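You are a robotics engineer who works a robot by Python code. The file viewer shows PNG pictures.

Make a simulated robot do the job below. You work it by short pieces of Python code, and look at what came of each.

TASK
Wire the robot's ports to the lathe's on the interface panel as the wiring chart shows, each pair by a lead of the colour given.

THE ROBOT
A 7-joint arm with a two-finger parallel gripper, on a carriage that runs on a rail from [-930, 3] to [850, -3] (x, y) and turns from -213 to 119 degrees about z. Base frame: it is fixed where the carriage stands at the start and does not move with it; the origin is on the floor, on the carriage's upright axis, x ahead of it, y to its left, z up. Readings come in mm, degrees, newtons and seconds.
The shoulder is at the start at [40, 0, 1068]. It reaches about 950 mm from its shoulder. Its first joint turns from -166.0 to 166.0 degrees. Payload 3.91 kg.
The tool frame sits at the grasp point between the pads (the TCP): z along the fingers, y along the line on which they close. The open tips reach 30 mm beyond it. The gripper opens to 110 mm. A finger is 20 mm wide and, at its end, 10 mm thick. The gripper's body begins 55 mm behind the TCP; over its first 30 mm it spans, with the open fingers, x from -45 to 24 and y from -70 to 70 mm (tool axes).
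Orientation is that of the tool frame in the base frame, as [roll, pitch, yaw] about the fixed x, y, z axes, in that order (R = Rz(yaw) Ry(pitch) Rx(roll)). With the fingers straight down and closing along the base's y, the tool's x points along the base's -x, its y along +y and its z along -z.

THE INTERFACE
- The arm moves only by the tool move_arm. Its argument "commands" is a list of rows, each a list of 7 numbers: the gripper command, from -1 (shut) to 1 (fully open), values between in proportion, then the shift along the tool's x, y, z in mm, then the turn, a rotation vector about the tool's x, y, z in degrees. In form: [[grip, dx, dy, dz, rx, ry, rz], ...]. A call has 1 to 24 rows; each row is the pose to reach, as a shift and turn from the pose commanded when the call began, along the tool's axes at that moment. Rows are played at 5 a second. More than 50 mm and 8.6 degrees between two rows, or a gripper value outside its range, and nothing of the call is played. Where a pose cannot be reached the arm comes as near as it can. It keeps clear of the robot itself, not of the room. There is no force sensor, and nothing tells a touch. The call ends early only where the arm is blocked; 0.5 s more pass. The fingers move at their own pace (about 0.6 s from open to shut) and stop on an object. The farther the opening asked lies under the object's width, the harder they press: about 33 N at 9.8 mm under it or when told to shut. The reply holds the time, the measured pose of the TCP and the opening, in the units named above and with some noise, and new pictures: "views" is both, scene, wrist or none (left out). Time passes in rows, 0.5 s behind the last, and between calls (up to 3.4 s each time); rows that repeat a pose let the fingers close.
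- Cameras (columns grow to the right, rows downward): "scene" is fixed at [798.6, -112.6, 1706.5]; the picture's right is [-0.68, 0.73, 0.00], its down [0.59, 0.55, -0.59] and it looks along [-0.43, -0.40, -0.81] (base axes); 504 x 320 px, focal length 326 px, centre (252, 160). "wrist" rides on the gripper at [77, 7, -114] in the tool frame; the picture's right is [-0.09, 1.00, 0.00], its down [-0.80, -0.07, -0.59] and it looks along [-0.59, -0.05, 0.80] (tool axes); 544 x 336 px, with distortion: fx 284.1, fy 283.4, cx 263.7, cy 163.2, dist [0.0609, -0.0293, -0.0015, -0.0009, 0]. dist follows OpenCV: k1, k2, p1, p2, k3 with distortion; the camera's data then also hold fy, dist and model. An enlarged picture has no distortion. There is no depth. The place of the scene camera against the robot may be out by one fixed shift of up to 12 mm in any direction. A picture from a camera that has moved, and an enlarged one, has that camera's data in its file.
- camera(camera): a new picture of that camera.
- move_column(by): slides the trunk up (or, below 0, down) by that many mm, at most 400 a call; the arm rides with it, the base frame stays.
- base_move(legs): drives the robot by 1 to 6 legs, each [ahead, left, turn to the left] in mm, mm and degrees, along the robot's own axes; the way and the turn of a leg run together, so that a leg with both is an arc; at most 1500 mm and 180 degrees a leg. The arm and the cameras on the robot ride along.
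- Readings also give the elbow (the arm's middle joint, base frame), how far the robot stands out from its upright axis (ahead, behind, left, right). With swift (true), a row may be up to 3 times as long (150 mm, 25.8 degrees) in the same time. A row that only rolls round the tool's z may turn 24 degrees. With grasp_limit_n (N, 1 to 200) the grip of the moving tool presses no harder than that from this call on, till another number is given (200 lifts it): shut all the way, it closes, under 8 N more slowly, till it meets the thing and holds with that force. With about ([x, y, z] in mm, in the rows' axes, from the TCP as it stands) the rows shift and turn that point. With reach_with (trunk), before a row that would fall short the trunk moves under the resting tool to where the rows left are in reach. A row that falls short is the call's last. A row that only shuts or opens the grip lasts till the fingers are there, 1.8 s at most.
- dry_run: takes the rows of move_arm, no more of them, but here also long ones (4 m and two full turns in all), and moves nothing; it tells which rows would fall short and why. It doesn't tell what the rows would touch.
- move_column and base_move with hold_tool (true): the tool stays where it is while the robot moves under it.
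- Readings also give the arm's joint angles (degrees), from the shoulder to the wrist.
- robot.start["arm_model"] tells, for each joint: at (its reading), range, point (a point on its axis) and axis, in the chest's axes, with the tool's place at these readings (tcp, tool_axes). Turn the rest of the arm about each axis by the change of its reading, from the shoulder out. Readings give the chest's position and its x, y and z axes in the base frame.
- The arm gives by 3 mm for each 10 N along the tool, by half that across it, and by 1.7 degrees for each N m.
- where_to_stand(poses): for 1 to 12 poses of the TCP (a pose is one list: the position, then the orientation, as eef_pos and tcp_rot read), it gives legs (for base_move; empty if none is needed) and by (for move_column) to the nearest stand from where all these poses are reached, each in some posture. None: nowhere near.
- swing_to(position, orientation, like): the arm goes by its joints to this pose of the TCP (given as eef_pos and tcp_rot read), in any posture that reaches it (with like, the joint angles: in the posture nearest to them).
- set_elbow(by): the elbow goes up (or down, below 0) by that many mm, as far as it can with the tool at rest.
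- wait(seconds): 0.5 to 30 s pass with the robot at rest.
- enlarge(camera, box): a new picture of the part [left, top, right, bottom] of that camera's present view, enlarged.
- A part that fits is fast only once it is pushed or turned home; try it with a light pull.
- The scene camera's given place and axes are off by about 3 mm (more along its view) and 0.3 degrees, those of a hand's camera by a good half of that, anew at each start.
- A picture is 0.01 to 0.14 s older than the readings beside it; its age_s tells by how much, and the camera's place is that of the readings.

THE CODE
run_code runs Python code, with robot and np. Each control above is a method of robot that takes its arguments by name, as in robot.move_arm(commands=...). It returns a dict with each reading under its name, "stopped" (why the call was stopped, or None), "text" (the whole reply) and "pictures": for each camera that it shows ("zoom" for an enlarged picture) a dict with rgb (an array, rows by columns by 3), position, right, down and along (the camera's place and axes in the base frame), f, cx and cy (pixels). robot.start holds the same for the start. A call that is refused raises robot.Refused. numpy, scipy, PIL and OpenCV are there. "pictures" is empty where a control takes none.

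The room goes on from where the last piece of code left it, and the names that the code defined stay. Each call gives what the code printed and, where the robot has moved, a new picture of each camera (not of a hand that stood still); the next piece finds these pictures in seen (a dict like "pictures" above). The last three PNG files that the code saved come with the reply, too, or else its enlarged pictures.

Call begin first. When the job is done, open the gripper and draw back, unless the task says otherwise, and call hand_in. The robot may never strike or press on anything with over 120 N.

Request:
begin()

```text
The code runs in /workdir/runs/start0.
t: 0.0
eef_pos: [-196.0, -353.5, 1118.4]
tcp_rot: [180.0, -0.1, 180.0]
finger_gap: 110.2
joint angles: [113.6, 7.0, -11.1, 108.0, 1.5, 65.1, -125.2]
elbow: [-1.3, -72.8, 1440.4]
trunk travel left (down, up): [-513.0, 77.0]
robot x, y, heading: [-1.8, -1.7, -0.1]
stands out: [1060.0, 1140.0, 220.0, 424.0]
chest position: [-0.2, 0.3, 1068.9]
chest axes: [[1.0, 0.0, 0.0], [0.0, 1.0, 0.0], [0.0, 0.0, 1.0]]
at 0 s; pictures: scene, wrist
```

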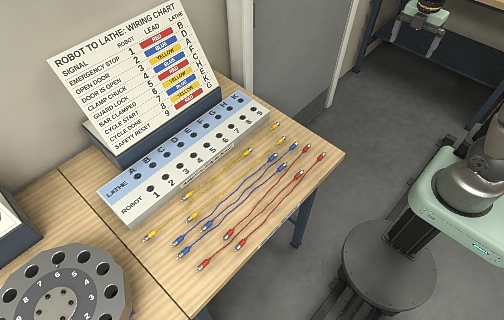

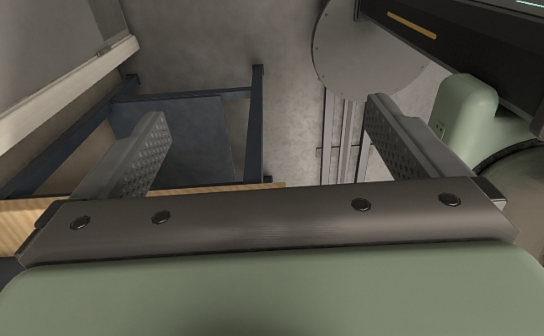

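```python
import numpy as np, cv2
from PIL import Image
print(robot.start.keys())
print(robot.start['arm_model'])
for k,v in robot.start['pictures'].items():
    print(k,{a:b for a,b in v.items() if a!='rgb'})
def save(p,name):
    Image.fromarray(p['rgb'] if isinstance(p,dict) else p).save(name)
r=robot.enlarge(camera='scene',box=[40,0,230,160]); save(r['pictures']['zoom'],'a.png'); print(r['text'])
r=robot.enlarge(camera='scene',box=[85,80,285,235]); save(r['pictures']['zoom'],'b.png')
r=robot.enlarge(camera='scene',box=[130,110,350,290]); save(r['pictures']['zoom'],'c.png')
print({a:b for a,b in r['pictures']['zoom'].items() if a!='rgb'}, r['pictures']['zoom']['rgb'].shape)
```

```text
dict_keys(['stopped', 'text', 't', 'eef_pos', 'tcp_rot', 'finger_gap', 'joint angles', 'elbow', 'trunk travel left (down, up)', 'robot x, y, heading', 'stands out', 'chest position', 'chest axes', 'pictures', 'arm_model'])
{'at': [113.58, 7.01, -11.05, 107.98, 1.5, 65.12, -125.21], 'range': [[-164.0, 164.0], [-84.0, 118.0], [-147.0, 147.0], [2.0, 147.0], [-164.0, 164.0], [-115.0, 115.0], [-172.0, 172.0]], 'point': [[40.0, 0.0, -160.0], [40.0, 0.0, 0.0], [34.4, -12.7, 113.1], [0.1, -73.3, 372.6], [-68.5, -172.3, 358.5], [-196.4, -353.9, 255.6], [-196.4, -353.9, 185.6]], 'axis': [[0.0, 0.0, -1.0], [0.9165, -0.4, 0.0], [-0.0488, -0.1118, 0.9925], [0.8234, -0.567, -0.0234], [-0.5227, -0.7417, -0.4203], [0.8173, -0.5762, 0.0004], [0.0001, -0.0006, -1.0]], 'slides': [False, False, False, False, False, False, False], 'tcp': [-196.4, -354.0, 50.6], 'tool_axes': [[-1.0, -0.0004, -0.0001], [-0.0004, 1.0, -0.0006], [0.0001, -0.0006, -1.0]]}
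scene {'position': array([ 798.6, -112.6, 1706.5]), 'right': array([-0.6805,  0.7327,  0.    ]), 'down': array([ 0.591 ,  0.5489, -0.5911]), 'along': array([-0.4331, -0.4023, -0.8066]), 'f': 325.9, 'cx': 252.0, 'cy': 160.0, 'age_s': 0.066}
wrist {'position': array([-275.3, -347.1, 1233.3]), 'right': array([ 8.750e-02,  9.962e-01, -9.000e-04]), 'down': array([ 0.8013, -0.0698,  0.5942]), 'along': array([ 0.5919, -0.0527, -0.8043]), 'f': 284.1, 'cx': 263.7, 'cy': 163.2, 'fy': 283.4, 'dist': array([ 0.0609, -0.0293, -0.0015, -0.0009,  0.    ]), 'model': 'radial', 'age_s': 0.042}
2.00 times; it has an f, cx and cy of its own
{'position': array([ 798.6, -112.6, 1706.5]), 'right': array([-0.6805,  0.7327,  0.    ]), 'down': array([ 0.591 ,  0.5489, -0.5911]), 'along': array([-0.4331, -0.4023, -0.8066]), 'f': 579.3, 'cx': 273.3, 'cy': 88.9, 'age_s': 0.066} (320, 504, 3)
at 0 s; pictures: a.png, b.png, c.png
```

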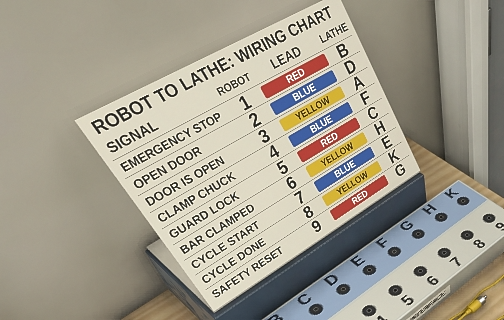

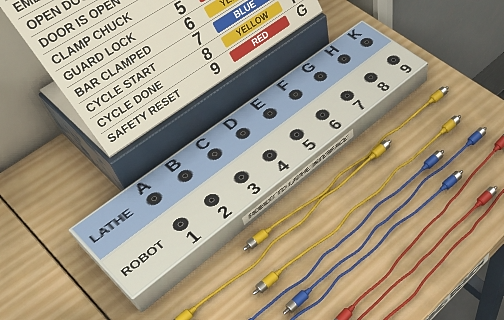

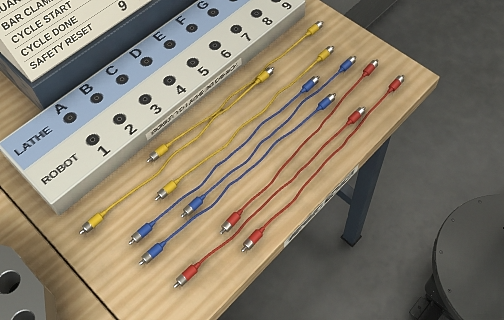

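```python
r=robot.enlarge(camera='scene',box=[115,15,235,125]); save(r['pictures']['zoom'],'a.png'); print(r['text'])
r=robot.enlarge(camera='scene',box=[130,205,230,280]); save(r['pictures']['zoom'],'b.png'); print(r['text'])
r=robot.enlarge(camera='scene',box=[120,150,200,210]); save(r['pictures']['zoom'],'c.png'); print(r['text'])
```

```text
2.91 times; it has an f, cx and cy of its own
4.27 times; it has an f, cx and cy of its own
5.33 times; it has an f, cx and cy of its own
at 0 s; pictures: a.png, b.png, c.png
```

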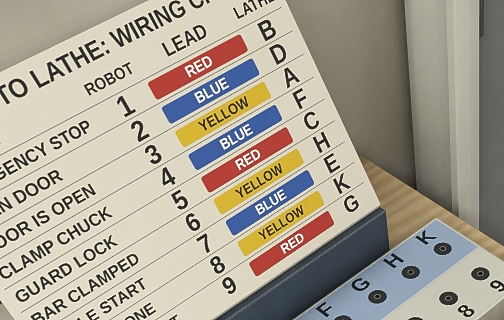

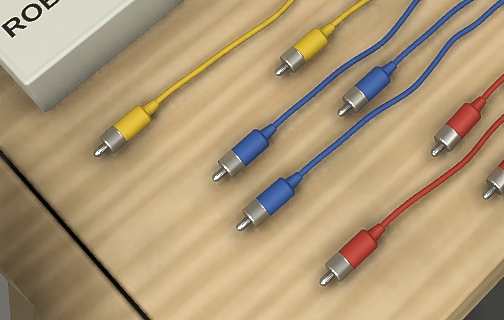

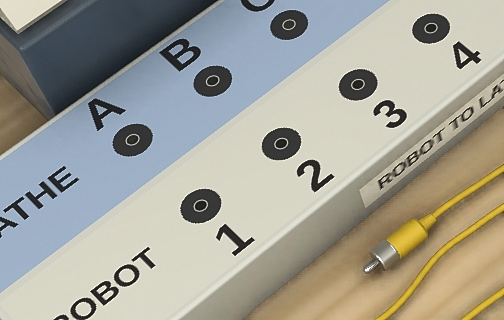

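```python
import time
from scipy.spatial.transform import Rotation as Rot
from scipy.optimize import least_squares
np.set_printoptions(precision=2,suppress=True,linewidth=160)
def ray(p,u,v):
    if 'dist' in p and p.get('dist') is not None:
        K=np.array([[p['f'],0,p['cx']],[0,p['fy'],p['cy']],[0,0,1]])
        x,y=cv2.undistortPoints(np.array([[[u,v]]],float),K,np.array(p['dist'],float))[0,0]
    else:
        x,y=(u-p['cx'])/p['f'],(v-p['cy'])/p.get('fy',p['f'])
    d=x*p['right']+y*p['down']+p['along']
    return np.array(p['position'],float),d/np.linalg.norm(d)
def onz(p,u,v,z):
    o,d=ray(p,u,v); return o+d*(z-o[2])/d[2]
def proj(p,X):
    X=np.atleast_2d(np.array(X,float))-p['position']
    x=X@p['right']/(X@p['along']); y=X@p['down']/(X@p['along'])
    if p.get('dist') is not None:
        k1,k2,p1,p2,k3=p['dist']; r2=x*x+y*y; s=1+k1*r2+k2*r2*r2+k3*r2**3
        x,y=x*s+2*p1*x*y+p2*(r2+2*x*x), y*s+p1*(r2+2*y*y)+2*p2*x*y
    return np.stack([p['cx']+p['f']*x,p['cy']+p.get('fy',p['f'])*y],1).squeeze()
S=robot.start['pictures']['scene']
for z in (750,850,900):
    print(z)
    for n,(u,v) in dict(s1=(150.5,188.5),s9=(259,113),sA=(138,176),sK=(240,101),tc1=(346,153),tc2=(192,319),ye=(146,239),re=(322,157),chartTL=(46,56),chartTR=(190,0)).items():
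        print('  ',n,onz(S,u,v,z))
print(onz(S,296,247,0))
```

```text
750
   s1 [ 609.73 -761.75  750.  ]
   s9 [  91.92 -730.14  750.  ]
   sA [ 608.53 -835.62  750.  ]
   sK [  94.43 -835.39  750.  ]
   tc1 [  25.03 -356.88  750.  ]
   tc2 [ 781.58 -347.93  750.  ]
   ye [ 729.62 -623.69  750.  ]
   re [ 100.52 -411.05  750.  ]
   chartTL [  502.11 -1723.25   750.  ]
   chartTR [ -301.24 -1615.09   750.  ]
850
   s1 [ 629.48 -693.88  850.  ]
   s9 [ 165.8  -665.58  850.  ]
   sA [ 628.41 -760.03  850.  ]
   sK [ 168.05 -759.82  850.  ]
   tc1 [ 105.9  -331.34  850.  ]
   tc2 [ 783.36 -323.32  850.  ]
   ye [ 736.83 -570.26  850.  ]
   re [ 173.51 -379.84  850.  ]
   chartTL [  533.1  -1554.86   850.  ]
   chartTR [ -186.26 -1458.01   850.  ]
900
   s1 [ 639.35 -659.95  900.  ]
   s9 [ 202.74 -633.29  900.  ]
   sA [ 638.34 -722.24  900.  ]
   sK [ 204.86 -722.04  900.  ]
   tc1 [ 146.34 -318.57  900.  ]
   tc2 [ 784.25 -311.02  900.  ]
   ye [ 740.44 -543.54  900.  ]
   re [ 210.   -364.24  900.  ]
   chartTL [  548.6  -1470.66   900.  ]
   chartTR [ -128.77 -1379.47   900.  ]
[ 148.83 -390.14    0.  ]
at 0 s; pictures: none, as the robot has not moved
```

```python
last=robot.start
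def Rof(r): return Rot.from_euler('xyz',r['tcp_rot'],degrees=True).as_matrix()
def Pof(r): return np.array(r['eef_pos'],float)
r=robot.enlarge(camera='scene',box=[380,0,470,70]); save(r['pictures']['zoom'],'a.png')
last=robot.base_move(legs=[[380,0,0]])
print(last['text'])
```

```text
t: 2.6
eef_pos: [177.5, -353.2, 1118.0]
tcp_rot: [-179.9, 0.0, 179.5]
finger_gap: 110.2
joint angles: [113.6, 7.0, -11.1, 108.0, 1.5, 65.1, -125.2]
elbow: [374.6, -75.7, 1438.4]
trunk travel left (down, up): [-513.0, 77.0]
robot x, y, heading: [377.5, -3.2, -0.8]
stands out: [683.0, 1519.0, 220.0, 424.0]
chest position: [377.9, -1.8, 1069.1]
chest axes: [[1.0, -0.0098, 0.0], [0.0098, 1.0, 0.0003], [0.0, -0.0003, 1.0]]
at 3 s; pictures: scene, wrist, a.png
```

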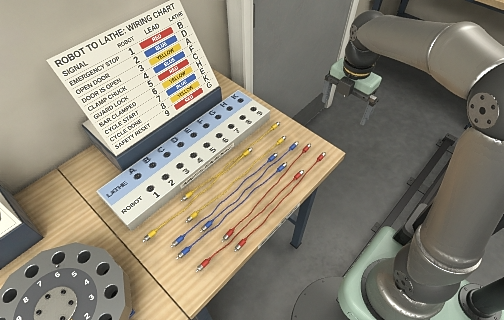

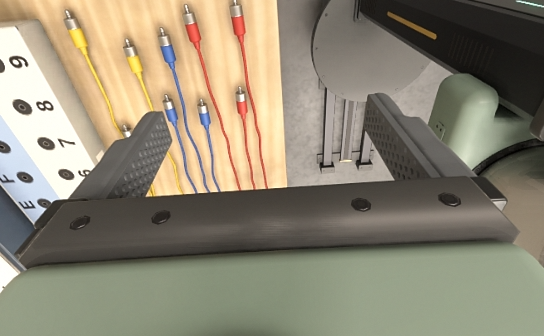

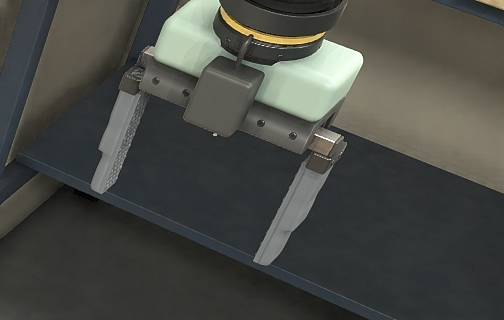

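```python
from scipy.spatial.transform import Slerp
def Rt(yaw,tilt,roll=0):
    return (Rot.from_euler('z',yaw,degrees=True)*Rot.from_euler('x',180+roll,degrees=True)*Rot.from_euler('y',tilt,degrees=True)).as_matrix()
G=1.0
def gcmd(mm): return float(np.clip(mm/110*2-1,-1,1))
def mkrows(P0,R0,way,g,step=40,rstep=7.5):
    rows=[]; Pa,Ra=P0,R0
    for (P1,R1) in way:
        P1=np.array(P1,float)
        rv=Rot.from_matrix(Ra.T@R1).as_rotvec()
        n=max(1,int(np.ceil(max(np.linalg.norm(P1-Pa)/step,np.degrees(np.linalg.norm(rv))/rstep))))
        for i in range(1,n+1):
            P=Pa+(P1-Pa)*i/n; R=Ra@Rot.from_rotvec(rv*i/n).as_matrix()
            rows.append((P,R))
        Pa,Ra=P1,R1
    return rows
def rel(P0,R0,poses,g):
    return [[float(g)]+[float(x) for x in R0.T@(P-P0)]+[float(x) for x in np.degrees(Rot.from_matrix(R0.T@R).as_rotvec())] for P,R in poses]
CP,CR=Pof(last),Rof(last)   # tracked commanded pose
def resync():
    global CP,CR
    CP,CR=Pof(last),Rof(last)
def go(way,g=None,step=40,rstep=7.5,views=None,hold=0,quiet=False,**kw):
    global last,G,CP,CR
    if g is not None: G=g
    if isinstance(way,tuple): way=[way]
    poses=mkrows(CP,CR,way,G,step,rstep); poses+= [poses[-1]]*hold
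    while poses:
        n=min(24,len(poses))
        while n>1 and max(np.degrees(Rot.from_matrix(CR.T@R).magnitude()) for _,R in poses[:n])>170: n-=1
        ch,poses=poses[:n],poses[n:]
        a=dict(commands=rel(CP,CR,ch,G),**kw)
        if views and not poses: a['views']=views
        last=robot.move_arm(**a)
        CP,CR=ch[-1]
        e=Pof(last)-CP; er=np.degrees(Rot.from_matrix(CR.T@Rof(last)).magnitude())
        if last['stopped'] or np.linalg.norm(e)>12 or er>5:
            print('!!! STOP',last['stopped'],e,er); print(last['text']); resync(); raise RuntimeError('stopped')
    if not quiet: print('at',Pof(last),'err',e,'%.2f'%er,'gap',last['finger_gap'],'J',last['joint angles'])
    return last
def dry(way,step=40,rstep=7.5):
    if isinstance(way,tuple): way=[way]
    poses=[(np.array(P,float),R) for P,R in way]
    r=robot.dry_run(commands=rel(CP,CR,poses,G)); print(r['text']); return r
dry(([400,-550,1080],Rt(90,20)))
r=go(([400,-550,1080],Rt(90,20)),views='both')
V=[r['pictures']['wrist']]
print(r['text'])
```

```text
every row is in reach
at [ 399.3 -549.9 1080.5] err [-0.7  0.1  0.5] 0.30 gap 110.2 J [83.7, 38.6, -13.0, 69.4, 6.2, 92.9, -6.7]
t: 5.8
eef_pos: [399.3, -549.9, 1080.5]
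tcp_rot: [179.7, -20.1, 90.1]
finger_gap: 110.2
joint angles: [83.7, 38.6, -13.0, 69.4, 6.2, 92.9, -6.7]
elbow: [436.0, -265.4, 1341.7]
joints allow a turn about the tool's z of: [210.0, -210.0]
trunk travel left (down, up): [-513.0, 77.0]
robot x, y, heading: [378.0, -3.3, -0.8]
stands out: [682.0, 1519.0, 220.0, 672.0]
chest position: [378.4, -1.6, 1069.1]
chest axes: [[1.0, -0.0098, 0.0], [0.0098, 1.0, 0.0], [0.0, 0.0, 1.0]]
at 6 s; pictures: scene, wrist
```

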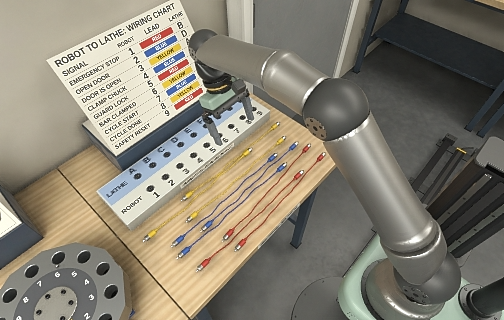

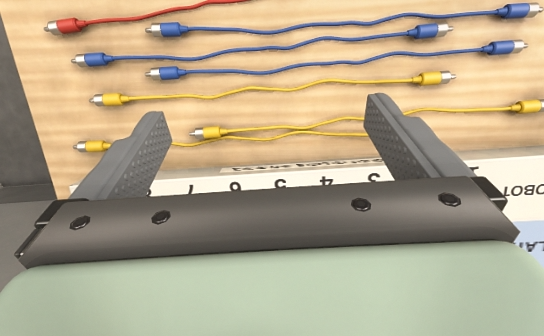

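```python
r=go(([400,-660,1080],Rt(90,0)),views='both'); V.append(r['pictures']['wrist']); save(V[-1],'a.png')
r=go(([530,-660,1060],Rt(90,0)),views='both'); V.append(r['pictures']['wrist']); save(V[-1],'b.png')
r=go(([270,-660,1060],Rt(90,0)),views='both'); V.append(r['pictures']['wrist'])
```

```text
at [ 400.1 -657.5 1080.8] err [0.1 2.5 0.8] 0.00 gap 110.2 J [85.0, 45.6, -12.8, 54.7, 9.3, 80.6, -6.1]
at [ 528.8 -658.3 1059.4] err [-1.2  1.7 -0.6] 0.10 gap 110.2 J [74.2, 48.1, -12.3, 53.4, 9.3, 79.2, 5.2]
at [ 270.5 -659.3 1059.1] err [ 0.5  0.7 -0.9] 0.10 gap 110.2 J [96.3, 50.0, -13.7, 50.0, 10.7, 81.1, -17.5]
at 10 s; pictures: scene, wrist, a.png, b.png
```

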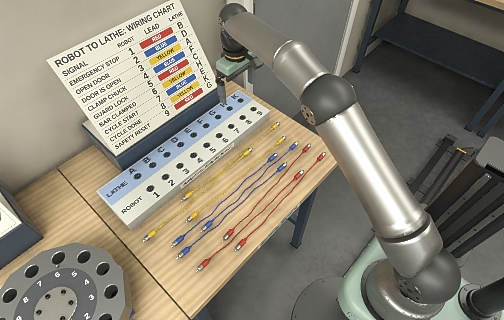

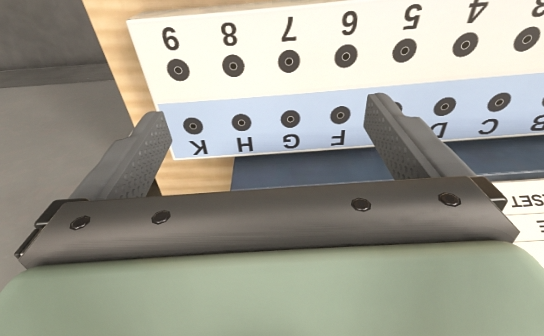

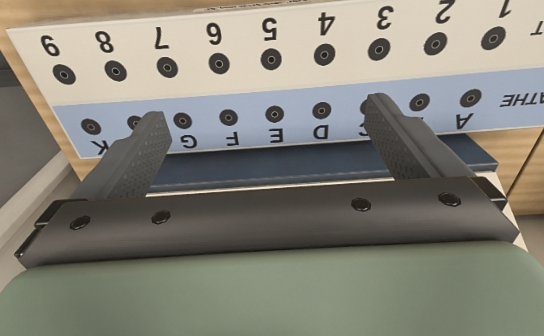

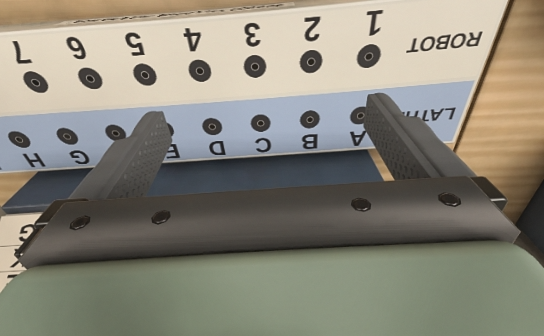

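```python
def tri(obs):
    A=np.zeros((3,3)); b=np.zeros(3)
    for p,u,v in obs:
        o,d=ray(p,u,v); M=np.eye(3)-np.outer(d,d); A+=M; b+=M@o
    X=np.linalg.solve(A,b)
    return X,[np.round(proj(p,X)-[u,v],1).tolist() for p,u,v in obs]
for n,o in {'5':[(V[1],271,59),(V[2],144.5,75),(V[3],404.5,50)],'7':[(V[1],167,67),(V[2],35.5,82),(V[3],289,61)],'3':[(V[1],379,49),(V[2],255,66),(V[3],526,39)],'D':[(V[1],321.5,110.5),(V[2],212,126.5),(V[3],445,106)],'G':[(V[1],183,120.5),(V[2],67,136),(V[3],290.5,119)]}.items():
    print(n,*tri(o))
print(tri([(V[0],452,76),(S,188,223)]))
print(tri([(V[0],191,133),(S,253,148.5)]))
print(tri([(V[0],146,29),(S,297,141.5)]))
r=robot.enlarge(camera='wrist',box=[250,20,370,140]); save(r['pictures']['zoom'],'a.png'); print(r['text'],{a:b for a,b in r['pictures']['zoom'].items() if a!='rgb'})
```

```text
5 [ 406.31 -672.61  885.44] [[-0.0, 0.4], [-0.2, -1.0], [0.0, 0.6]]
7 [ 294.95 -671.59  885.77] [[0.3, 0.5], [-0.4, -0.6], [-0.1, 0.1]]
3 [ 518.57 -673.95  883.4 ] [[-0.3, 0.3], [0.1, -0.5], [0.2, 0.1]]
D [ 461.9  -736.9   885.36] [[0.2, -0.1], [-0.1, -0.6], [-0.1, 0.7]]
G [ 294.73 -735.48  886.08] [[-0.1, 0.3], [0.0, -0.3], [0.1, -0.0]]
(array([ 624.08, -531.84,  834.1 ]), [[-1.1, -1.6], [-0.8, -0.3]])
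(array([ 290.97, -578.54,  832.94]), [[0.5, 0.3], [0.2, -0.0]])
(array([ 269.59, -451.89,  934.83]), [[-33.8, -15.7], [-8.3, 4.4]])
2.81 times; it has an f, cx and cy of its own {'position': array([ 277. , -582.2, 1174.8]), 'right': array([ 1.  , -0.09,  0.  ]), 'down': array([-0.07, -0.8 ,  0.59]), 'along': array([-0.05, -0.59, -0.8 ]), 'f': 799.2, 'cx': 142.8, 'cy': 397.5, 'age_s': 0.039}
at 10 s; pictures: a.png
```

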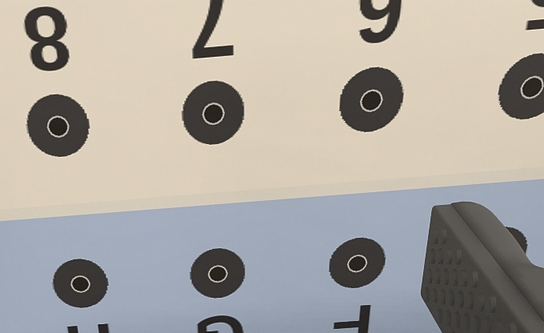

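```python
r=go([([350,-620,1020],Rt(90,-15)),([350,-650,960],Rt(90,-35))],views='both'); V.append(r['pictures']['wrist'])
p=V[-1]
u,v=proj(p,[350.6,-672,885]); print(u,v)
u,v=proj(p,[350.6,-736,885]); print(u,v)
r=robot.enlarge(camera='wrist',box=[u-45,v-28,u+45,v+28]); save(r['pictures']['zoom'],'a.png')
for i in range(6):
    r=robot.camera(camera='wrist'); q=r['pictures']['wrist']
    print(r.get('eef_pos'),r.get('tcp_rot'),q['position'],q['along'].round(4).tolist(),r.get('t'))
print(r['text'])
```

```text
at [ 351.  -650.4  959. ] err [ 1.  -0.4 -1. ] 0.41 gap 110.2 J [96.8, 35.9, 0.2, 98.6, 19.4, 11.6, -25.0]
262.58449656788054 53.63278173002948
268.33001364447097 105.61025138273276
None None [ 356.2 -522.7 1009.7] [-0.053, -0.9444, -0.3244] None
None None [ 356.2 -522.7 1009.7] [-0.053, -0.9444, -0.3244] None
None None [ 356.2 -522.7 1009.7] [-0.053, -0.9444, -0.3244] None
None None [ 356.2 -522.7 1009.7] [-0.053, -0.9444, -0.3244] None
None None [ 356.2 -522.7 1009.7] [-0.053, -0.9444, -0.3244] None
None None [ 356.2 -522.7 1009.7] [-0.053, -0.9444, -0.3244] None
taken
at 12 s; pictures: scene, wrist, a.png
```

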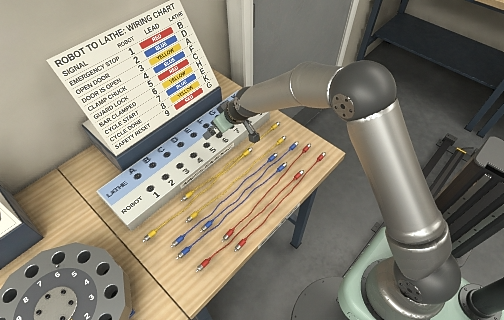

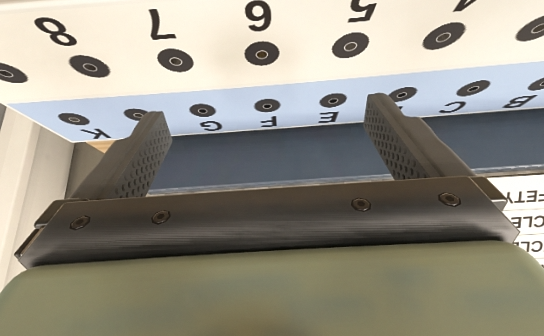

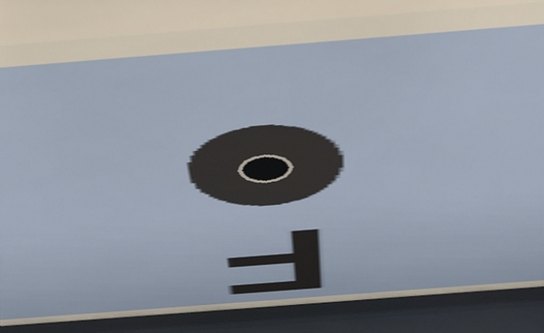

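```python
r=go(([380,-600,1020],Rt(90,0)))
last=robot.move_column(by=-150,hold_tool=True); print(last['text'])
for i in range(6):
    r=robot.move_arm(commands=[[1,0,0,0,0,0,0]],views='wrist'); q=r['pictures']['wrist']
    R=Rof(r);P=Pof(r)
    print(P,r['tcp_rot'],q['position'],R.T@(q['position']-P),(R.T@q['along']).round(4).tolist(),(R.T@q['right']).round(4).tolist(),r['t'])
last=r
```

```text
at [ 380.1 -601.2 1019.8] err [ 0.1 -1.2 -0.2] 0.17 gap 110.2 J [84.1, 38.0, -14.0, 78.5, 9.2, 64.6, -9.7]
t: 16.1
eef_pos: [380.5, -601.6, 1020.8]
tcp_rot: [-179.9, 0.0, 89.9]
finger_gap: 110.2
joint angles: [84.7, 33.7, -15.0, 61.5, 8.1, 85.7, -8.3]
elbow: [427.1, -242.1, 1215.4]
trunk travel left (down, up): [-363.0, 227.0]
robot x, y, heading: [378.0, -3.2, -0.8]
stands out: [682.0, 1519.0, 220.0, 645.0]
chest position: [378.1, -1.1, 919.1]
chest axes: [[1.0, -0.0098, 0.0], [0.0098, 1.0, 0.0], [0.0, 0.0, 1.0]]
[ 380.5 -601.6 1020.4] [-179.9, 0.0, 89.9] [ 386.4 -524.5 1134.2] [  77.11    5.57 -113.81] [-0.5933, -0.0514, 0.8034] [-0.0854, 0.9964, 0.0007] 16.3
[ 381.5 -602.  1019.1] [-179.9, 0.0, 89.9] [ 386.4 -524.5 1134. ] [  77.51    4.56 -114.91] [-0.5932, -0.0513, 0.8035] [-0.0853, 0.9964, 0.0007] 16.6
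[ 381.5 -602.  1019.1] [-179.9, 0.0, 89.9] [ 386.4 -524.5 1133.9] [  77.51    4.56 -114.81] [-0.5931, -0.0513, 0.8036] [-0.0853, 0.9964, 0.0007] 16.9
[ 381.6 -602.  1019. ] [-179.9, 0.0, 89.9] [ 386.4 -524.5 1133.9] [  77.51    4.46 -114.91] [-0.5931, -0.0513, 0.8035] [-0.0853, 0.9964, 0.0007] 17.2
[ 381.5 -602.  1019.1] [-179.9, 0.0, 89.9] [ 386.4 -524.5 1133.9] [  77.51    4.56 -114.81] [-0.5932, -0.0513, 0.8035] [-0.0853, 0.9964, 0.0007] 17.5
[ 381.6 -602.  1019. ] [-179.9, 0.0, 89.9] [ 386.4 -524.5 1133.9] [  77.51    4.46 -114.91] [-0.5932, -0.0513, 0.8035] [-0.0853, 0.9964, 0.0007] 17.8
at 18 s; pictures: scene, wrist
```

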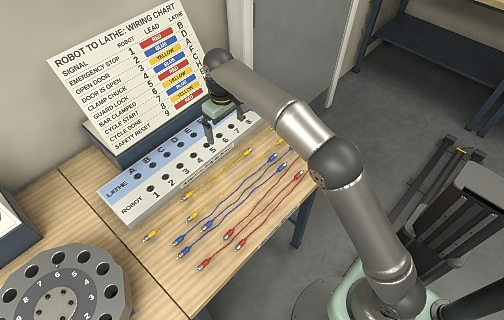

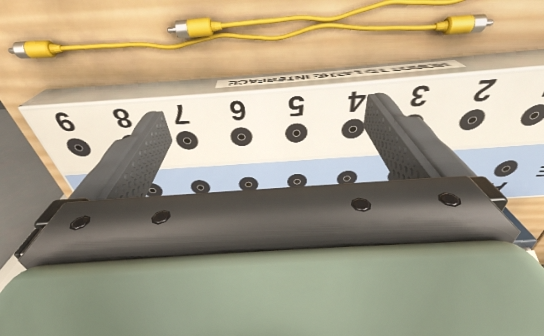

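```python
CAL=[]
def calview(P,R):
    r=go((P,R),views='wrist',hold=2); CAL.append((r,r['pictures']['wrist']))
for P,R in [([520,-660,970],Rt(90,-35)),([400,-650,960],Rt(90,-35)),([270,-660,970],Rt(90,-35)),([270,-700,990],Rt(90,0)),([400,-720,1000],Rt(90,10)),([540,-700,990],Rt(90,0)),
            ([480,-670,1010],Rt(45,0)),([480,-680,1010],Rt(0,0)),([420,-680,1000],Rt(0,35)),([300,-680,990],Rt(0,50)),([330,-670,1020],Rt(45,20)),
            ([330,-670,1020],Rt(135,10)),([300,-680,1010],Rt(180,0)),([380,-680,1000],Rt(180,35)),([500,-680,990],Rt(180,50)),([450,-650,1030],Rt(135,0))]:
    calview(P,R)
ims=[c[1]['rgb'][:200] for c in CAL]
M=np.vstack([np.hstack(ims[i*4:i*4+4]) for i in range(4)])
save(cv2.resize(M,None,fx=0.6,fy=0.6,interpolation=cv2.INTER_AREA),'a.png')
```

```text
at [ 518.9 -661.6  966.7] err [-1.1 -1.6 -3.3] 0.27 gap 110.2 J [67.1, 27.6, -16.8, 86.2, 4.3, 32.7, 7.0]
at [ 399.9 -653.3  961.4] err [-0.1 -3.3  1.4] 0.21 gap 110.2 J [83.4, 24.8, -10.9, 91.1, 12.3, 30.0, -11.1]
at [ 267.8 -660.1  969.9] err [-2.2 -0.1 -0.1] 0.35 gap 110.2 J [100.6, 28.5, -6.1, 83.2, 20.6, 36.2, -28.7]
!!! STOP None [-0.2  3.6 -4.1] 5.104722003866117
t: 24.3
eef_pos: [269.8, -696.4, 985.9]
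tcp_rot: [179.9, 5.1, 89.8]
finger_gap: 110.2
joint angles: [99.9, 59.7, -11.8, 18.5, 11.7, 97.1, -13.8]
elbow: [348.5, -340.2, 1080.8]
out of reach, approached as far as the arm can: row 5 (row 5: the arm is stretched; short by 7.0 mm and 5.0 degrees)
joints allow a turn about the tool's z of: [190.0, -160.0]
trunk travel left (down, up): [-363.0, 227.0]
robot x, y, heading: [378.0, -3.3, -0.8]
stands out: [682.0, 1519.0, 220.0, 734.0]
chest position: [378.2, -0.9, 919.2]
chest axes: [[1.0, -0.0098, -0.0001], [0.0098, 1.0, -0.0003], [0.0001, 0.0003, 1.0]]
Traceback (most recent call last):
  File "code10", line 8, in <module>
    calview(P,R)
    ~~~~~~~^^^^^
  File "code10", line 4, in calview
    r=go((P,R),views='wrist',hold=2); CAL.append((r,r['pictures']['wrist']))
  File "code5", line 39, in go
    print('!!! STOP',last['stopped'],e,er); print(last['text']); resync(); raise RuntimeError('stopped')
                                                                           ^^^^^^^^^^^^^^^^^^^^^^^^^^^^^
RuntimeError: stopped
at 24 s; pictures: scene, wrist
```

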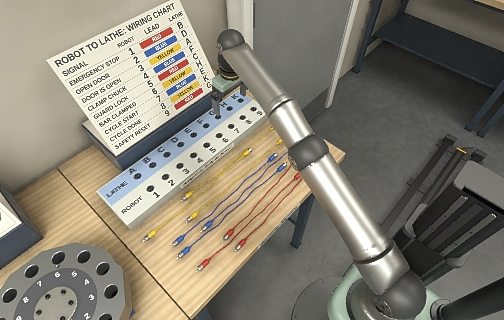

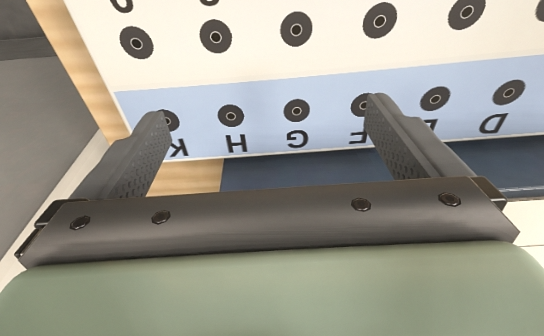

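```python
r=go(([290,-650,990],Rt(90,-5)))
last=robot.move_column(by=70,hold_tool=True); resync()
for P,R in [([290,-670,990],Rt(90,0)),([400,-670,990],Rt(90,5)),([520,-670,990],Rt(90,0)),
            ([480,-660,1000],Rt(45,0)),([480,-660,1000],Rt(0,0)),([420,-660,990],Rt(0,35)),([340,-660,980],Rt(0,50)),([340,-650,1010],Rt(45,15)),
            ([340,-650,1010],Rt(135,10)),([320,-660,1000],Rt(180,0)),([380,-660,990],Rt(180,35)),([460,-660,980],Rt(180,50)),([450,-640,1020],Rt(135,0))]:
    calview(P,R)
ims=[c[1]['rgb'][:200] for c in CAL]
M=np.vstack([np.hstack(ims[i*4:i*4+4]) for i in range(4)])
save(cv2.resize(M,None,fx=0.6,fy=0.6,interpolation=cv2.INTER_AREA),'a.png')
```

```text
at [ 289.  -650.4  990.6] err [-1.  -0.4  0.6] 0.45 gap 110.2 J [95.1, 42.1, -12.8, 51.7, 10.0, 82.0, -16.1]
at [ 291.  -670.2  989.7] err [ 1.  -0.2 -0.3] 0.17 gap 110.2 J [95.7, 50.9, -11.4, 46.1, 9.0, 83.7, -14.4]
at [ 400.8 -669.7  988.8] err [ 0.8  0.3 -1.2] 0.31 gap 110.2 J [86.9, 52.9, -11.2, 42.4, 8.7, 90.2, -4.8]
at [ 520.9 -670.1  987.2] err [ 0.9 -0.1 -2.8] 0.22 gap 110.2 J [76.3, 49.9, -11.1, 48.0, 8.8, 82.6, 5.0]
at [ 480.6 -660.8 1000.1] err [ 0.6 -0.8  0.1] 0.33 gap 110.2 J [75.2, 47.3, -19.9, 52.5, 14.7, 82.2, 43.6]
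at [ 480.5 -660.5 1000.1] err [ 0.5 -0.5  0.1] 0.52 gap 110.2 J [71.5, 48.4, -28.4, 52.7, 21.1, 83.0, 86.0]
at [ 421.4 -659.9  989.2] err [ 1.4  0.1 -0.8] 0.27 gap 110.2 J [92.6, 49.0, -14.3, 56.0, 44.8, 87.1, 69.5]
at [ 340.9 -659.8  979. ] err [ 0.9  0.2 -1. ] 0.10 gap 110.2 J [105.6, 57.4, -9.0, 46.6, 53.3, 97.9, 64.8]
at [ 339.8 -648.2 1011.3] err [-0.2  1.8  1.3] 0.26 gap 110.2 J [93.3, 56.2, -19.3, 34.7, 23.8, 103.6, 31.4]
at [ 339.9 -650.2 1009.5] err [-0.1 -0.2 -0.5] 0.22 gap 110.2 J [88.9, 49.7, -12.7, 45.7, 1.8, 91.2, -53.2]
at [ 322.1 -660.3  998.9] err [ 2.1 -0.3 -1.1] 0.45 gap 110.2 J [97.3, 47.0, -1.6, 51.1, 1.5, 81.9, -98.9]
at [ 379.8 -660.7  989.5] err [-0.2 -0.7 -0.5] 0.29 gap 110.2 J [74.8, 48.4, -16.1, 57.6, -23.4, 78.5, -80.9]
at [ 460.7 -660.2  978.9] err [ 0.7 -0.2 -1.1] 0.41 gap 110.2 J [63.8, 56.1, -20.9, 51.3, -31.2, 87.2, -72.7]
at [ 451.3 -640.3 1020.3] err [ 1.3 -0.3  0.3] 0.37 gap 110.2 J [81.2, 41.3, -10.7, 58.7, 7.3, 80.4, -45.7]
at 49 s; pictures: scene, wrist, a.png
```

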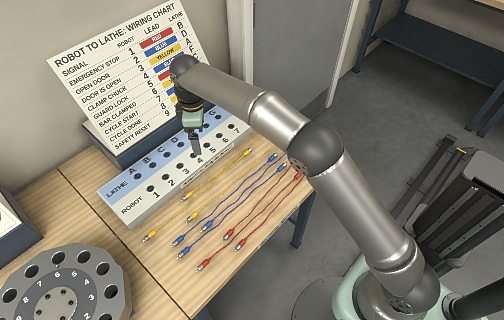

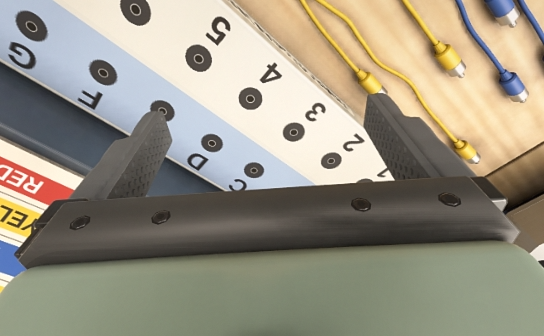

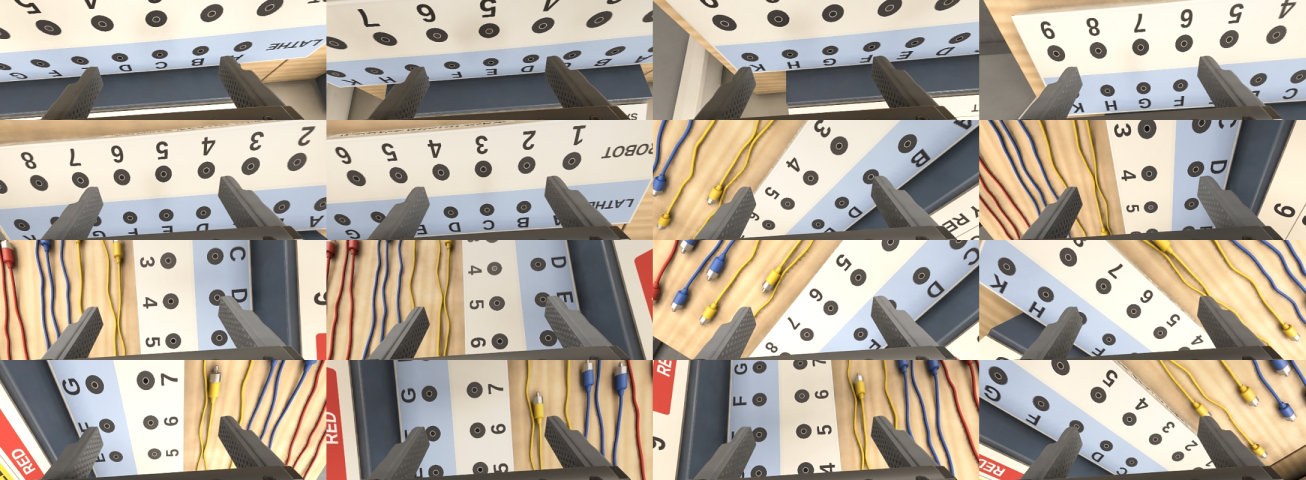

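```python
from scipy import ndimage as ndi
SOCK={}
for i in range(9):
    SOCK[str(i+1)]=np.array([630.3-56*i,-675+0.55*i,885.]); SOCK['ABCDEFGHK'[i]]=np.array([630-56*i,-738.6+0.55*i,885.])
def rect(p,C,half,res,ex=(1,0,0),ey=(0,-1,0),hy=None):
    hy=hy or half
    a=np.arange(-half,half+1e-6,res); b=np.arange(-hy,hy+1e-6,res); A,B=np.meshgrid(a,b)
    X=np.array(C,float)+A[...,None]*np.array(ex,float)+B[...,None]*np.array(ey,float)
    uv=proj(p,X.reshape(-1,3)).reshape(A.shape+(2,)).astype(np.float32)
    dep=(X-p['position'])@p['along']
    uv[dep<10]=-100
    return cv2.remap(p['rgb'],uv[...,0]+PO,uv[...,1]+PO,cv2.INTER_CUBIC,borderValue=(0,0,0)),X
PO=0.0
def disc(p,C):
    im,X=rect(p,C,17,0.25)
    g=im.astype(float).max(2); n=g.shape[0]; c=n//2
    bg=np.percentile(g,80); fg=np.median(g[c-24:c+24,c-24:c+24])
    if bg-fg<50: return None
    m=ndi.binary_fill_holes(ndi.binary_closing(g<(bg+fg)/2,iterations=3))
    m=ndi.binary_opening(m,iterations=6)
    lab,k=ndi.label(m)
    if lab[c,c]==0: return None
    m=lab==lab[c,c]; pts=X[m][:,:2]; ev=np.sqrt(np.linalg.eigvalsh(np.cov(pts.T)))*4
    if ev[1]/ev[0]>1.07 or not 18<ev.mean()<26: return None
    return X[m].mean(0),ev
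OBS=[]
for i,(r,p) in enumerate(CAL):
    for k,C in SOCK.items():
        if (C-p['position'])@p['along']<30: continue
        u,v=proj(p,C)
        if not(15<u<529 and 12<v<175): continue
        d=disc(p,C)
        if d: OBS.append((i,k,proj(p,d[0]),d[1]))
print(len(OBS),np.mean([o[3] for o in OBS],0))
# nominal mount from readings
Ms=[(Rof(r).T@(p['position']-Pof(r)),Rof(r).T@np.stack([p['right'],p['down'],p['along']],1)) for r,p in CAL]
MT=np.mean([m[0] for m in Ms],0); MR=Rot.from_matrix([m[1] for m in Ms]).mean().as_matrix()
print('mount',MT,np.std([m[0] for m in Ms],0),MR.round(4).tolist(),np.std([np.degrees(Rot.from_matrix(MR.T@m[1]).as_rotvec()) for m in Ms],0))
def camR(p): return np.stack([p['right'],p['down'],p['along']],1)
def fixp(p,c):
    q=dict(p); R=camR(p); q['position']=p['position']+R@c[:3]; R2=R@Rot.from_rotvec(np.radians(c[3:6])).as_matrix()
    q['right'],q['down'],q['along']=R2.T; return q
keys=list(SOCK)
def grid(x):
    x0,y0,z0,ang,pitch,row=x; e=np.array([np.cos(np.radians(ang)),np.sin(np.radians(ang)),0]); f=np.array([-e[1],e[0],0]); o={}
    for i in range(9):
        o[str(i+1)]=np.array([x0,y0,z0])-e*pitch*i; o['ABCDEFGHK'[i]]=o[str(i+1)]-f*row
    return o
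def res(x,free=False):
    g=grid(x[6:12]); ps=[fixp(p,x[:6]) for _,p in CAL]
    return np.concatenate([proj(ps[i],g[k])-uv for i,k,uv,_ in OBS])
s=least_squares(res,np.r_[np.zeros(6),630,-675,885,-0.5,56,64],loss='soft_l1',f_scale=0.3)
print(s.x, np.sqrt(np.mean(s.fun**2)))
E=s.fun.reshape(-1,2)
for i in range(len(CAL)): print(i,sum(o[0]==i for o in OBS),np.mean([e for e,o in zip(E,OBS) if o[0]==i],0),np.std([e for e,o in zip(E,OBS) if o[0]==i],0))
for k in keys: print(k,sum(o[1]==k for o in OBS),np.mean([e for e,o in zip(E,OBS) if o[1]==k],0))
```

```text
115 [22.01 22.18]
mount [  77.15    6.46 -114.14] [1.11 0.96 1.06] [[-0.0882, -0.8009, -0.5922], [0.9961, -0.071, -0.0523], [-0.0001, -0.5945, 0.8041]] [0.06 0.07 0.1 ]
[  -1.18    1.27    0.36   -0.08    0.27   -0.1   629.09 -675.58  885.09   -0.26   55.84   64.06] 0.7400123251952172
0 10 [0.35 0.06] [0.19 0.26]
1 11 [-0.94 -0.01] [0.73 0.19]
2 9 [ 0.85 -0.35] [0.6  0.25]
3 10 [-0.57  1.34] [0.51 0.28]
4 12 [ 0.32 -0.84] [0.24 0.17]
5 10 [-0.41  0.56] [0.16 0.15]
6 7 [ 0.05 -0.12] [0.15 0.18]
7 4 [0.81 2.38] [0.15 0.35]
8 5 [ 0.16 -0.4 ] [0.07 0.21]
9 4 [-0.5 -0.1] [0.03 0.1 ]
10 5 [-0.65 -0.06] [0.06 0.13]
11 7 [-1.19  0.81] [0.5  0.11]
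12 6 [0.04 0.04] [0.11 0.05]
13 3 [-0.  -0.4] [0.14 0.06]
14 4 [0.16 0.22] [0.05 0.08]
15 8 [ 0.75 -0.42] [0.41 0.13]
1 1 [-0.67  0.82]
A 1 [-0.04  0.34]
2 4 [ 0.18 -0.02]
B 5 [-0.06  0.03]
3 7 [ 0.2  -0.14]
C 5 [ 0.05 -0.08]
4 10 [-0.07  0.34]
D 11 [0.04 0.28]
5 14 [-0.02  0.21]
E 8 [0.4  0.04]
6 11 [-0.4   0.12]
F 10 [-0.02  0.06]
7 8 [-0.39  0.05]
G 7 [0.25 0.07]
8 4 [-0.29  0.04]
H 4 [-0.66  0.43]
9 2 [-0.02  0.31]
K 3 [-0.57 -0.21]
at 49 s; pictures: none, as the robot has not moved
```

```python
def res2(x):
    g=grid(x[6:12]); d=x[12:].reshape(-1,6); ps=[fixp(p,x[:6]+d[i]) for i,(_,p) in enumerate(CAL)]
    return np.concatenate([(proj(ps[i],g[k])-uv)/0.15 for i,k,uv,_ in OBS]+[(d/[.6,.6,.6,.08,.08,.08]).ravel()])
s2=least_squares(res2,np.r_[s.x,np.zeros(6*len(CAL))])
print(s2.x[:12],np.sqrt(np.mean(s2.fun[:2*len(OBS)]**2))*0.15); print(s2.x[12:].reshape(-1,6))
CC=s2.x[:6].copy(); SOCK=grid(s2.x[6:12])
def fx(p): return fixp(p,CC)
def toolpose(p):  # tool pose from the (uncorrected) camera pose
    R=camR(p)@MR.T; return p['position']-R@MT,R
SV=[]
for P in ([600,-560,990],[420,-560,990],[240,-560,990],[240,-450,990],[420,-450,990],[600,-450,990]):
    r=go((P,Rt(90,20)),views='wrist',hold=2); SV.append(fx(r['pictures']['wrist']))
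M=np.vstack([np.hstack([SV[i]['rgb'][:200] for i in ii]) for ii in ((3,4,5),(2,1,0))]); save(M,'a.png')
```

```text
[  -0.94    2.3     0.34    0.1     0.22   -0.06  629.56 -675.84  885.06   -0.29   55.92   64.02] 0.06435053649697688
[[ 0.32 -0.18  0.46  0.02  0.01  0.06]
 [-0.65  0.11 -1.06  0.    0.   -0.09]
 [ 0.16 -0.04 -0.97  0.03  0.03  0.06]
 [-0.13  0.58  0.79 -0.04 -0.05 -0.01]
 [ 0.4  -0.61 -0.36  0.04 -0.01  0.02]
 [-0.18  0.33  0.2  -0.01  0.01  0.01]
 [ 0.22 -0.39  0.35  0.01  0.01 -0.03]
 [ 0.64  1.24  0.21 -0.07  0.03  0.07]
 [ 0.27 -0.69  0.65  0.04  0.02 -0.06]
 [-0.24 -0.49  0.43  0.01 -0.03 -0.01]
 [-0.47 -0.11 -0.47  0.01 -0.03 -0.05]
 [-0.51  0.76 -0.96 -0.03 -0.04 -0.03]
 [-0.12 -0.07 -0.37 -0.02  0.03 -0.03]
 [-0.06 -0.24 -0.18  0.02 -0.   -0.01]
 [-0.15  0.07  0.36 -0.02  0.01  0.04]
 [ 0.5  -0.27  0.92  0.02  0.01  0.06]]
at [ 601.6 -560.8  990.2] err [ 1.6 -0.8  0.2] 0.26 gap 110.2 J [65.3, 46.1, -16.5, 57.8, 15.6, 97.5, 9.9]
at [ 420.4 -558.8  989.4] err [ 0.4  1.2 -0.6] 0.22 gap 110.2 J [78.0, 41.2, -20.2, 67.7, 11.1, 93.4, -7.7]
at [ 240.4 -560.8  989. ] err [ 0.4 -0.8 -1. ] 0.31 gap 110.2 J [94.1, 46.6, -22.8, 58.4, 8.7, 96.3, -24.1]
at [ 241.5 -449.7  990.7] err [1.5 0.3 0.7] 0.22 gap 110.2 J [91.2, 29.1, -24.0, 89.0, 3.3, 82.4, -25.8]
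at [ 421.5 -450.2  990. ] err [ 1.5 -0.2  0. ] 0.10 gap 110.2 J [74.1, 24.4, -19.7, 95.5, 6.8, 81.5, -6.2]
at [ 601.1 -452.1  989.7] err [ 1.1 -2.1 -0.3] 0.10 gap 110.2 J [59.6, 28.4, -14.5, 88.6, 12.3, 83.4, 12.4]
at 58 s; pictures: scene, wrist, a.png
```

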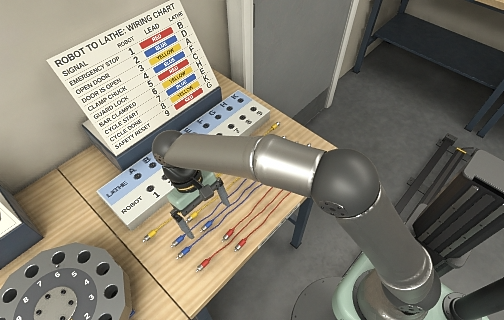

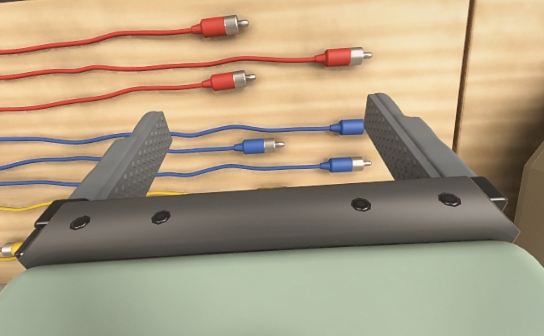

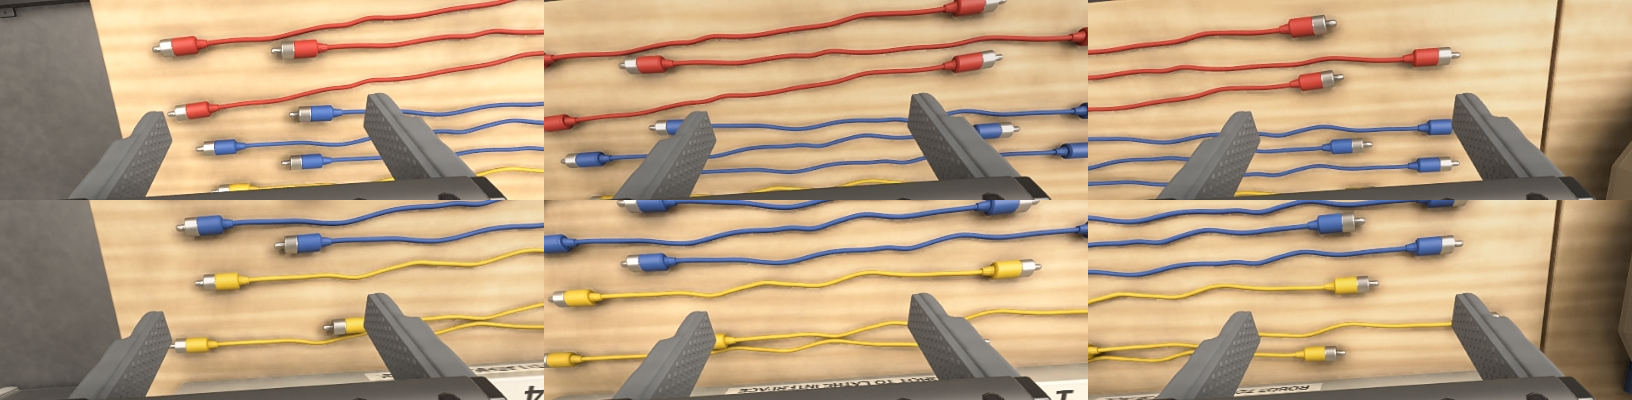

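```python
from PIL import ImageDraw
# gripper mask in the raw wrist picture (open fingers)
def gmask(openf=True):
    m=np.ones((336,544),np.uint8)
    cv2.fillPoly(m,[np.array([[0,262],[35,218],[50,198],[500,170],[544,235],[544,336],[0,336]])],0)
    if openf:
        cv2.fillPoly(m,[np.array([[60,205],[108,145],[130,130],[145,108],[166,108],[174,142],[150,200]])],0)
        cv2.fillPoly(m,[np.array([[364,90],[388,90],[406,112],[425,115],[485,180],[392,185],[361,128]])],0)
    return m
def topmap(ps,z,x0,x1,y0,y1,res=0.6,openf=True,gridn=50):
    xs=np.arange(x0,x1,res); ys=np.arange(y1,y0,-res); A,B=np.meshgrid(xs,ys); X=np.stack([A,B,np.full_like(A,z)],-1).reshape(-1,3)
    out=np.zeros(A.shape+(3,),np.uint8); best=np.full(A.shape,-1.)
    for p in ps:
        uv=proj(p,X).reshape(A.shape+(2,)).astype(np.float32); D=X-p['position']; n=np.linalg.norm(D,axis=1)
        ok=((D@p['along'])/n>0.6).reshape(A.shape)
        m=gmask(openf) if p.get('dist') is not None else np.ones(p['rgb'].shape[:2],np.uint8)
        ok&=cv2.remap(m,uv[...,0],uv[...,1],cv2.INTER_NEAREST,borderValue=0)>0
        w=(-D[:,2]/n).reshape(A.shape); sel=ok&(w>best)
        out[sel]=cv2.remap(p['rgb'],uv[...,0],uv[...,1],cv2.INTER_CUBIC)[sel]; best[sel]=w[sel]
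    im=Image.fromarray(out); d=ImageDraw.Draw(im)
    if gridn:
        for x in range(int(np.ceil(x0/gridn))*gridn,int(x1),gridn):
            d.text(((x-x0)/res+2,0),str(x),fill=(255,0,255))
            for y in range(int(np.ceil(y0/gridn))*gridn,int(y1),gridn):
                a,b=(x-x0)/res,(y1-y)/res; d.line([a-3,b,a+3,b],fill=(255,0,255)); d.line([a,b-3,a,b+3],fill=(255,0,255))
        for y in range(int(np.ceil(y0/gridn))*gridn,int(y1),gridn): d.text((0,(y1-y)/res),str(y),fill=(255,0,255))
    return np.array(im)
print(tri([(SV[5],249,77),(SV[4],457,57.5)]))
print(tri([(SV[3],272,50),(SV[4],75,64)]))
save(topmap(SV,835,80,800,-660,-310),'a.png')
r=robot.enlarge(camera='wrist',box=[180,50,270,106]); Z=fx(r['pictures']['zoom']); save(Z,'b.png')
```

```text
(array([ 587.22, -416.6 ,  855.35]), [[0.0, 0.2], [0.0, -0.2]])
(array([ 250.7 , -394.63,  848.44]), [[-0.0, -0.5], [0.1, 0.5]])
at 58 s; pictures: a.png, b.png
```

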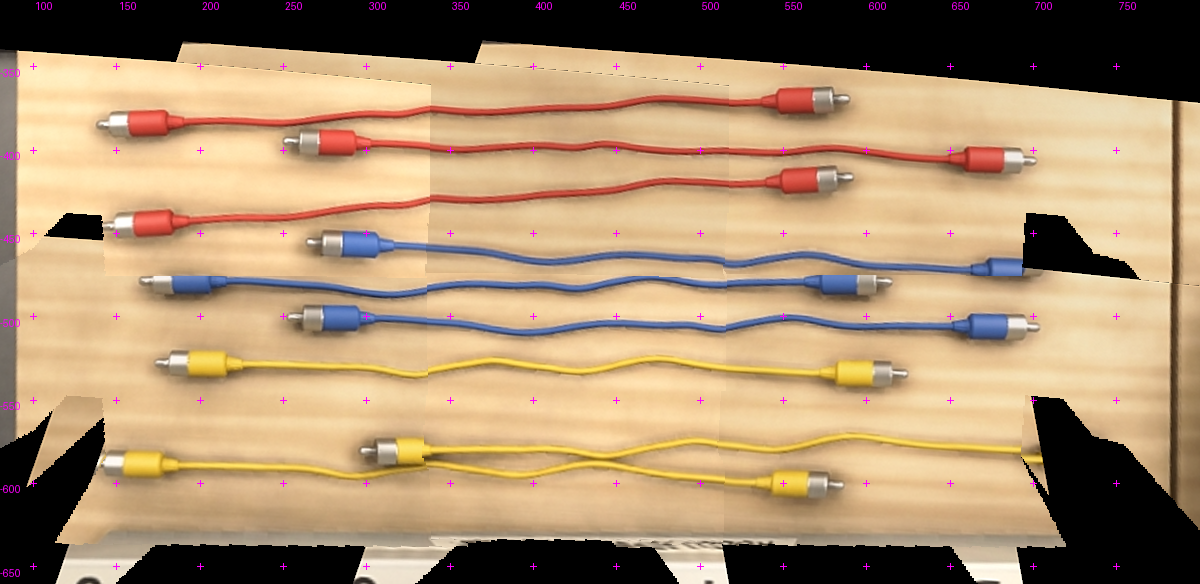

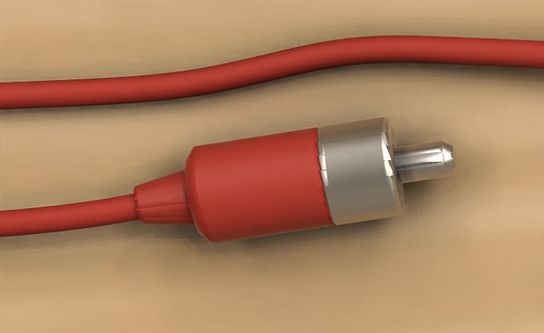

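```python
def zoom(C,halfpx=45,p=None):
    p=p or fx(robot.camera(camera='wrist')['pictures']['wrist'])
    u,v=proj(p,C); hw=halfpx; hh=halfpx*336/544
    u=np.clip(u,hw,544-hw); v=np.clip(v,hh,336-hh)
    r=robot.enlarge(camera='wrist',box=[float(u-hw),float(v-hh),float(u+hw),float(v+hh)])
    return fx(r['pictures']['zoom'])
C0=np.array([598,-528,845.]); ZZ=[]
for P,R in [([600,-560,930],Rt(90,0)),([560,-528,930],Rt(0,45)),([640,-528,930],Rt(0,0))]:
    go((P,R),hold=2); ZZ.append(zoom(C0,55))
for z,n in zip(ZZ,'abc'): save(z,n+'.png')
```

```text
at [ 602.8 -561.3  930. ] err [ 2.8 -1.3  0. ] 0.30 gap 110.2 J [61.5, 36.6, -14.9, 82.8, 10.1, 61.7, 11.3]
at [ 561.6 -527.2  930.3] err [1.6 0.8 0.3] 0.54 gap 110.2 J [78.5, 33.1, -14.8, 100.3, 60.6, 66.9, 53.1]
at [ 640.9 -528.4  931.2] err [ 0.9 -0.4  1.2] 0.42 gap 110.2 J [45.0, 37.1, -31.9, 86.9, 21.1, 61.9, 98.2]
at 65 s; pictures: scene, wrist, a.png, b.png, c.png
```

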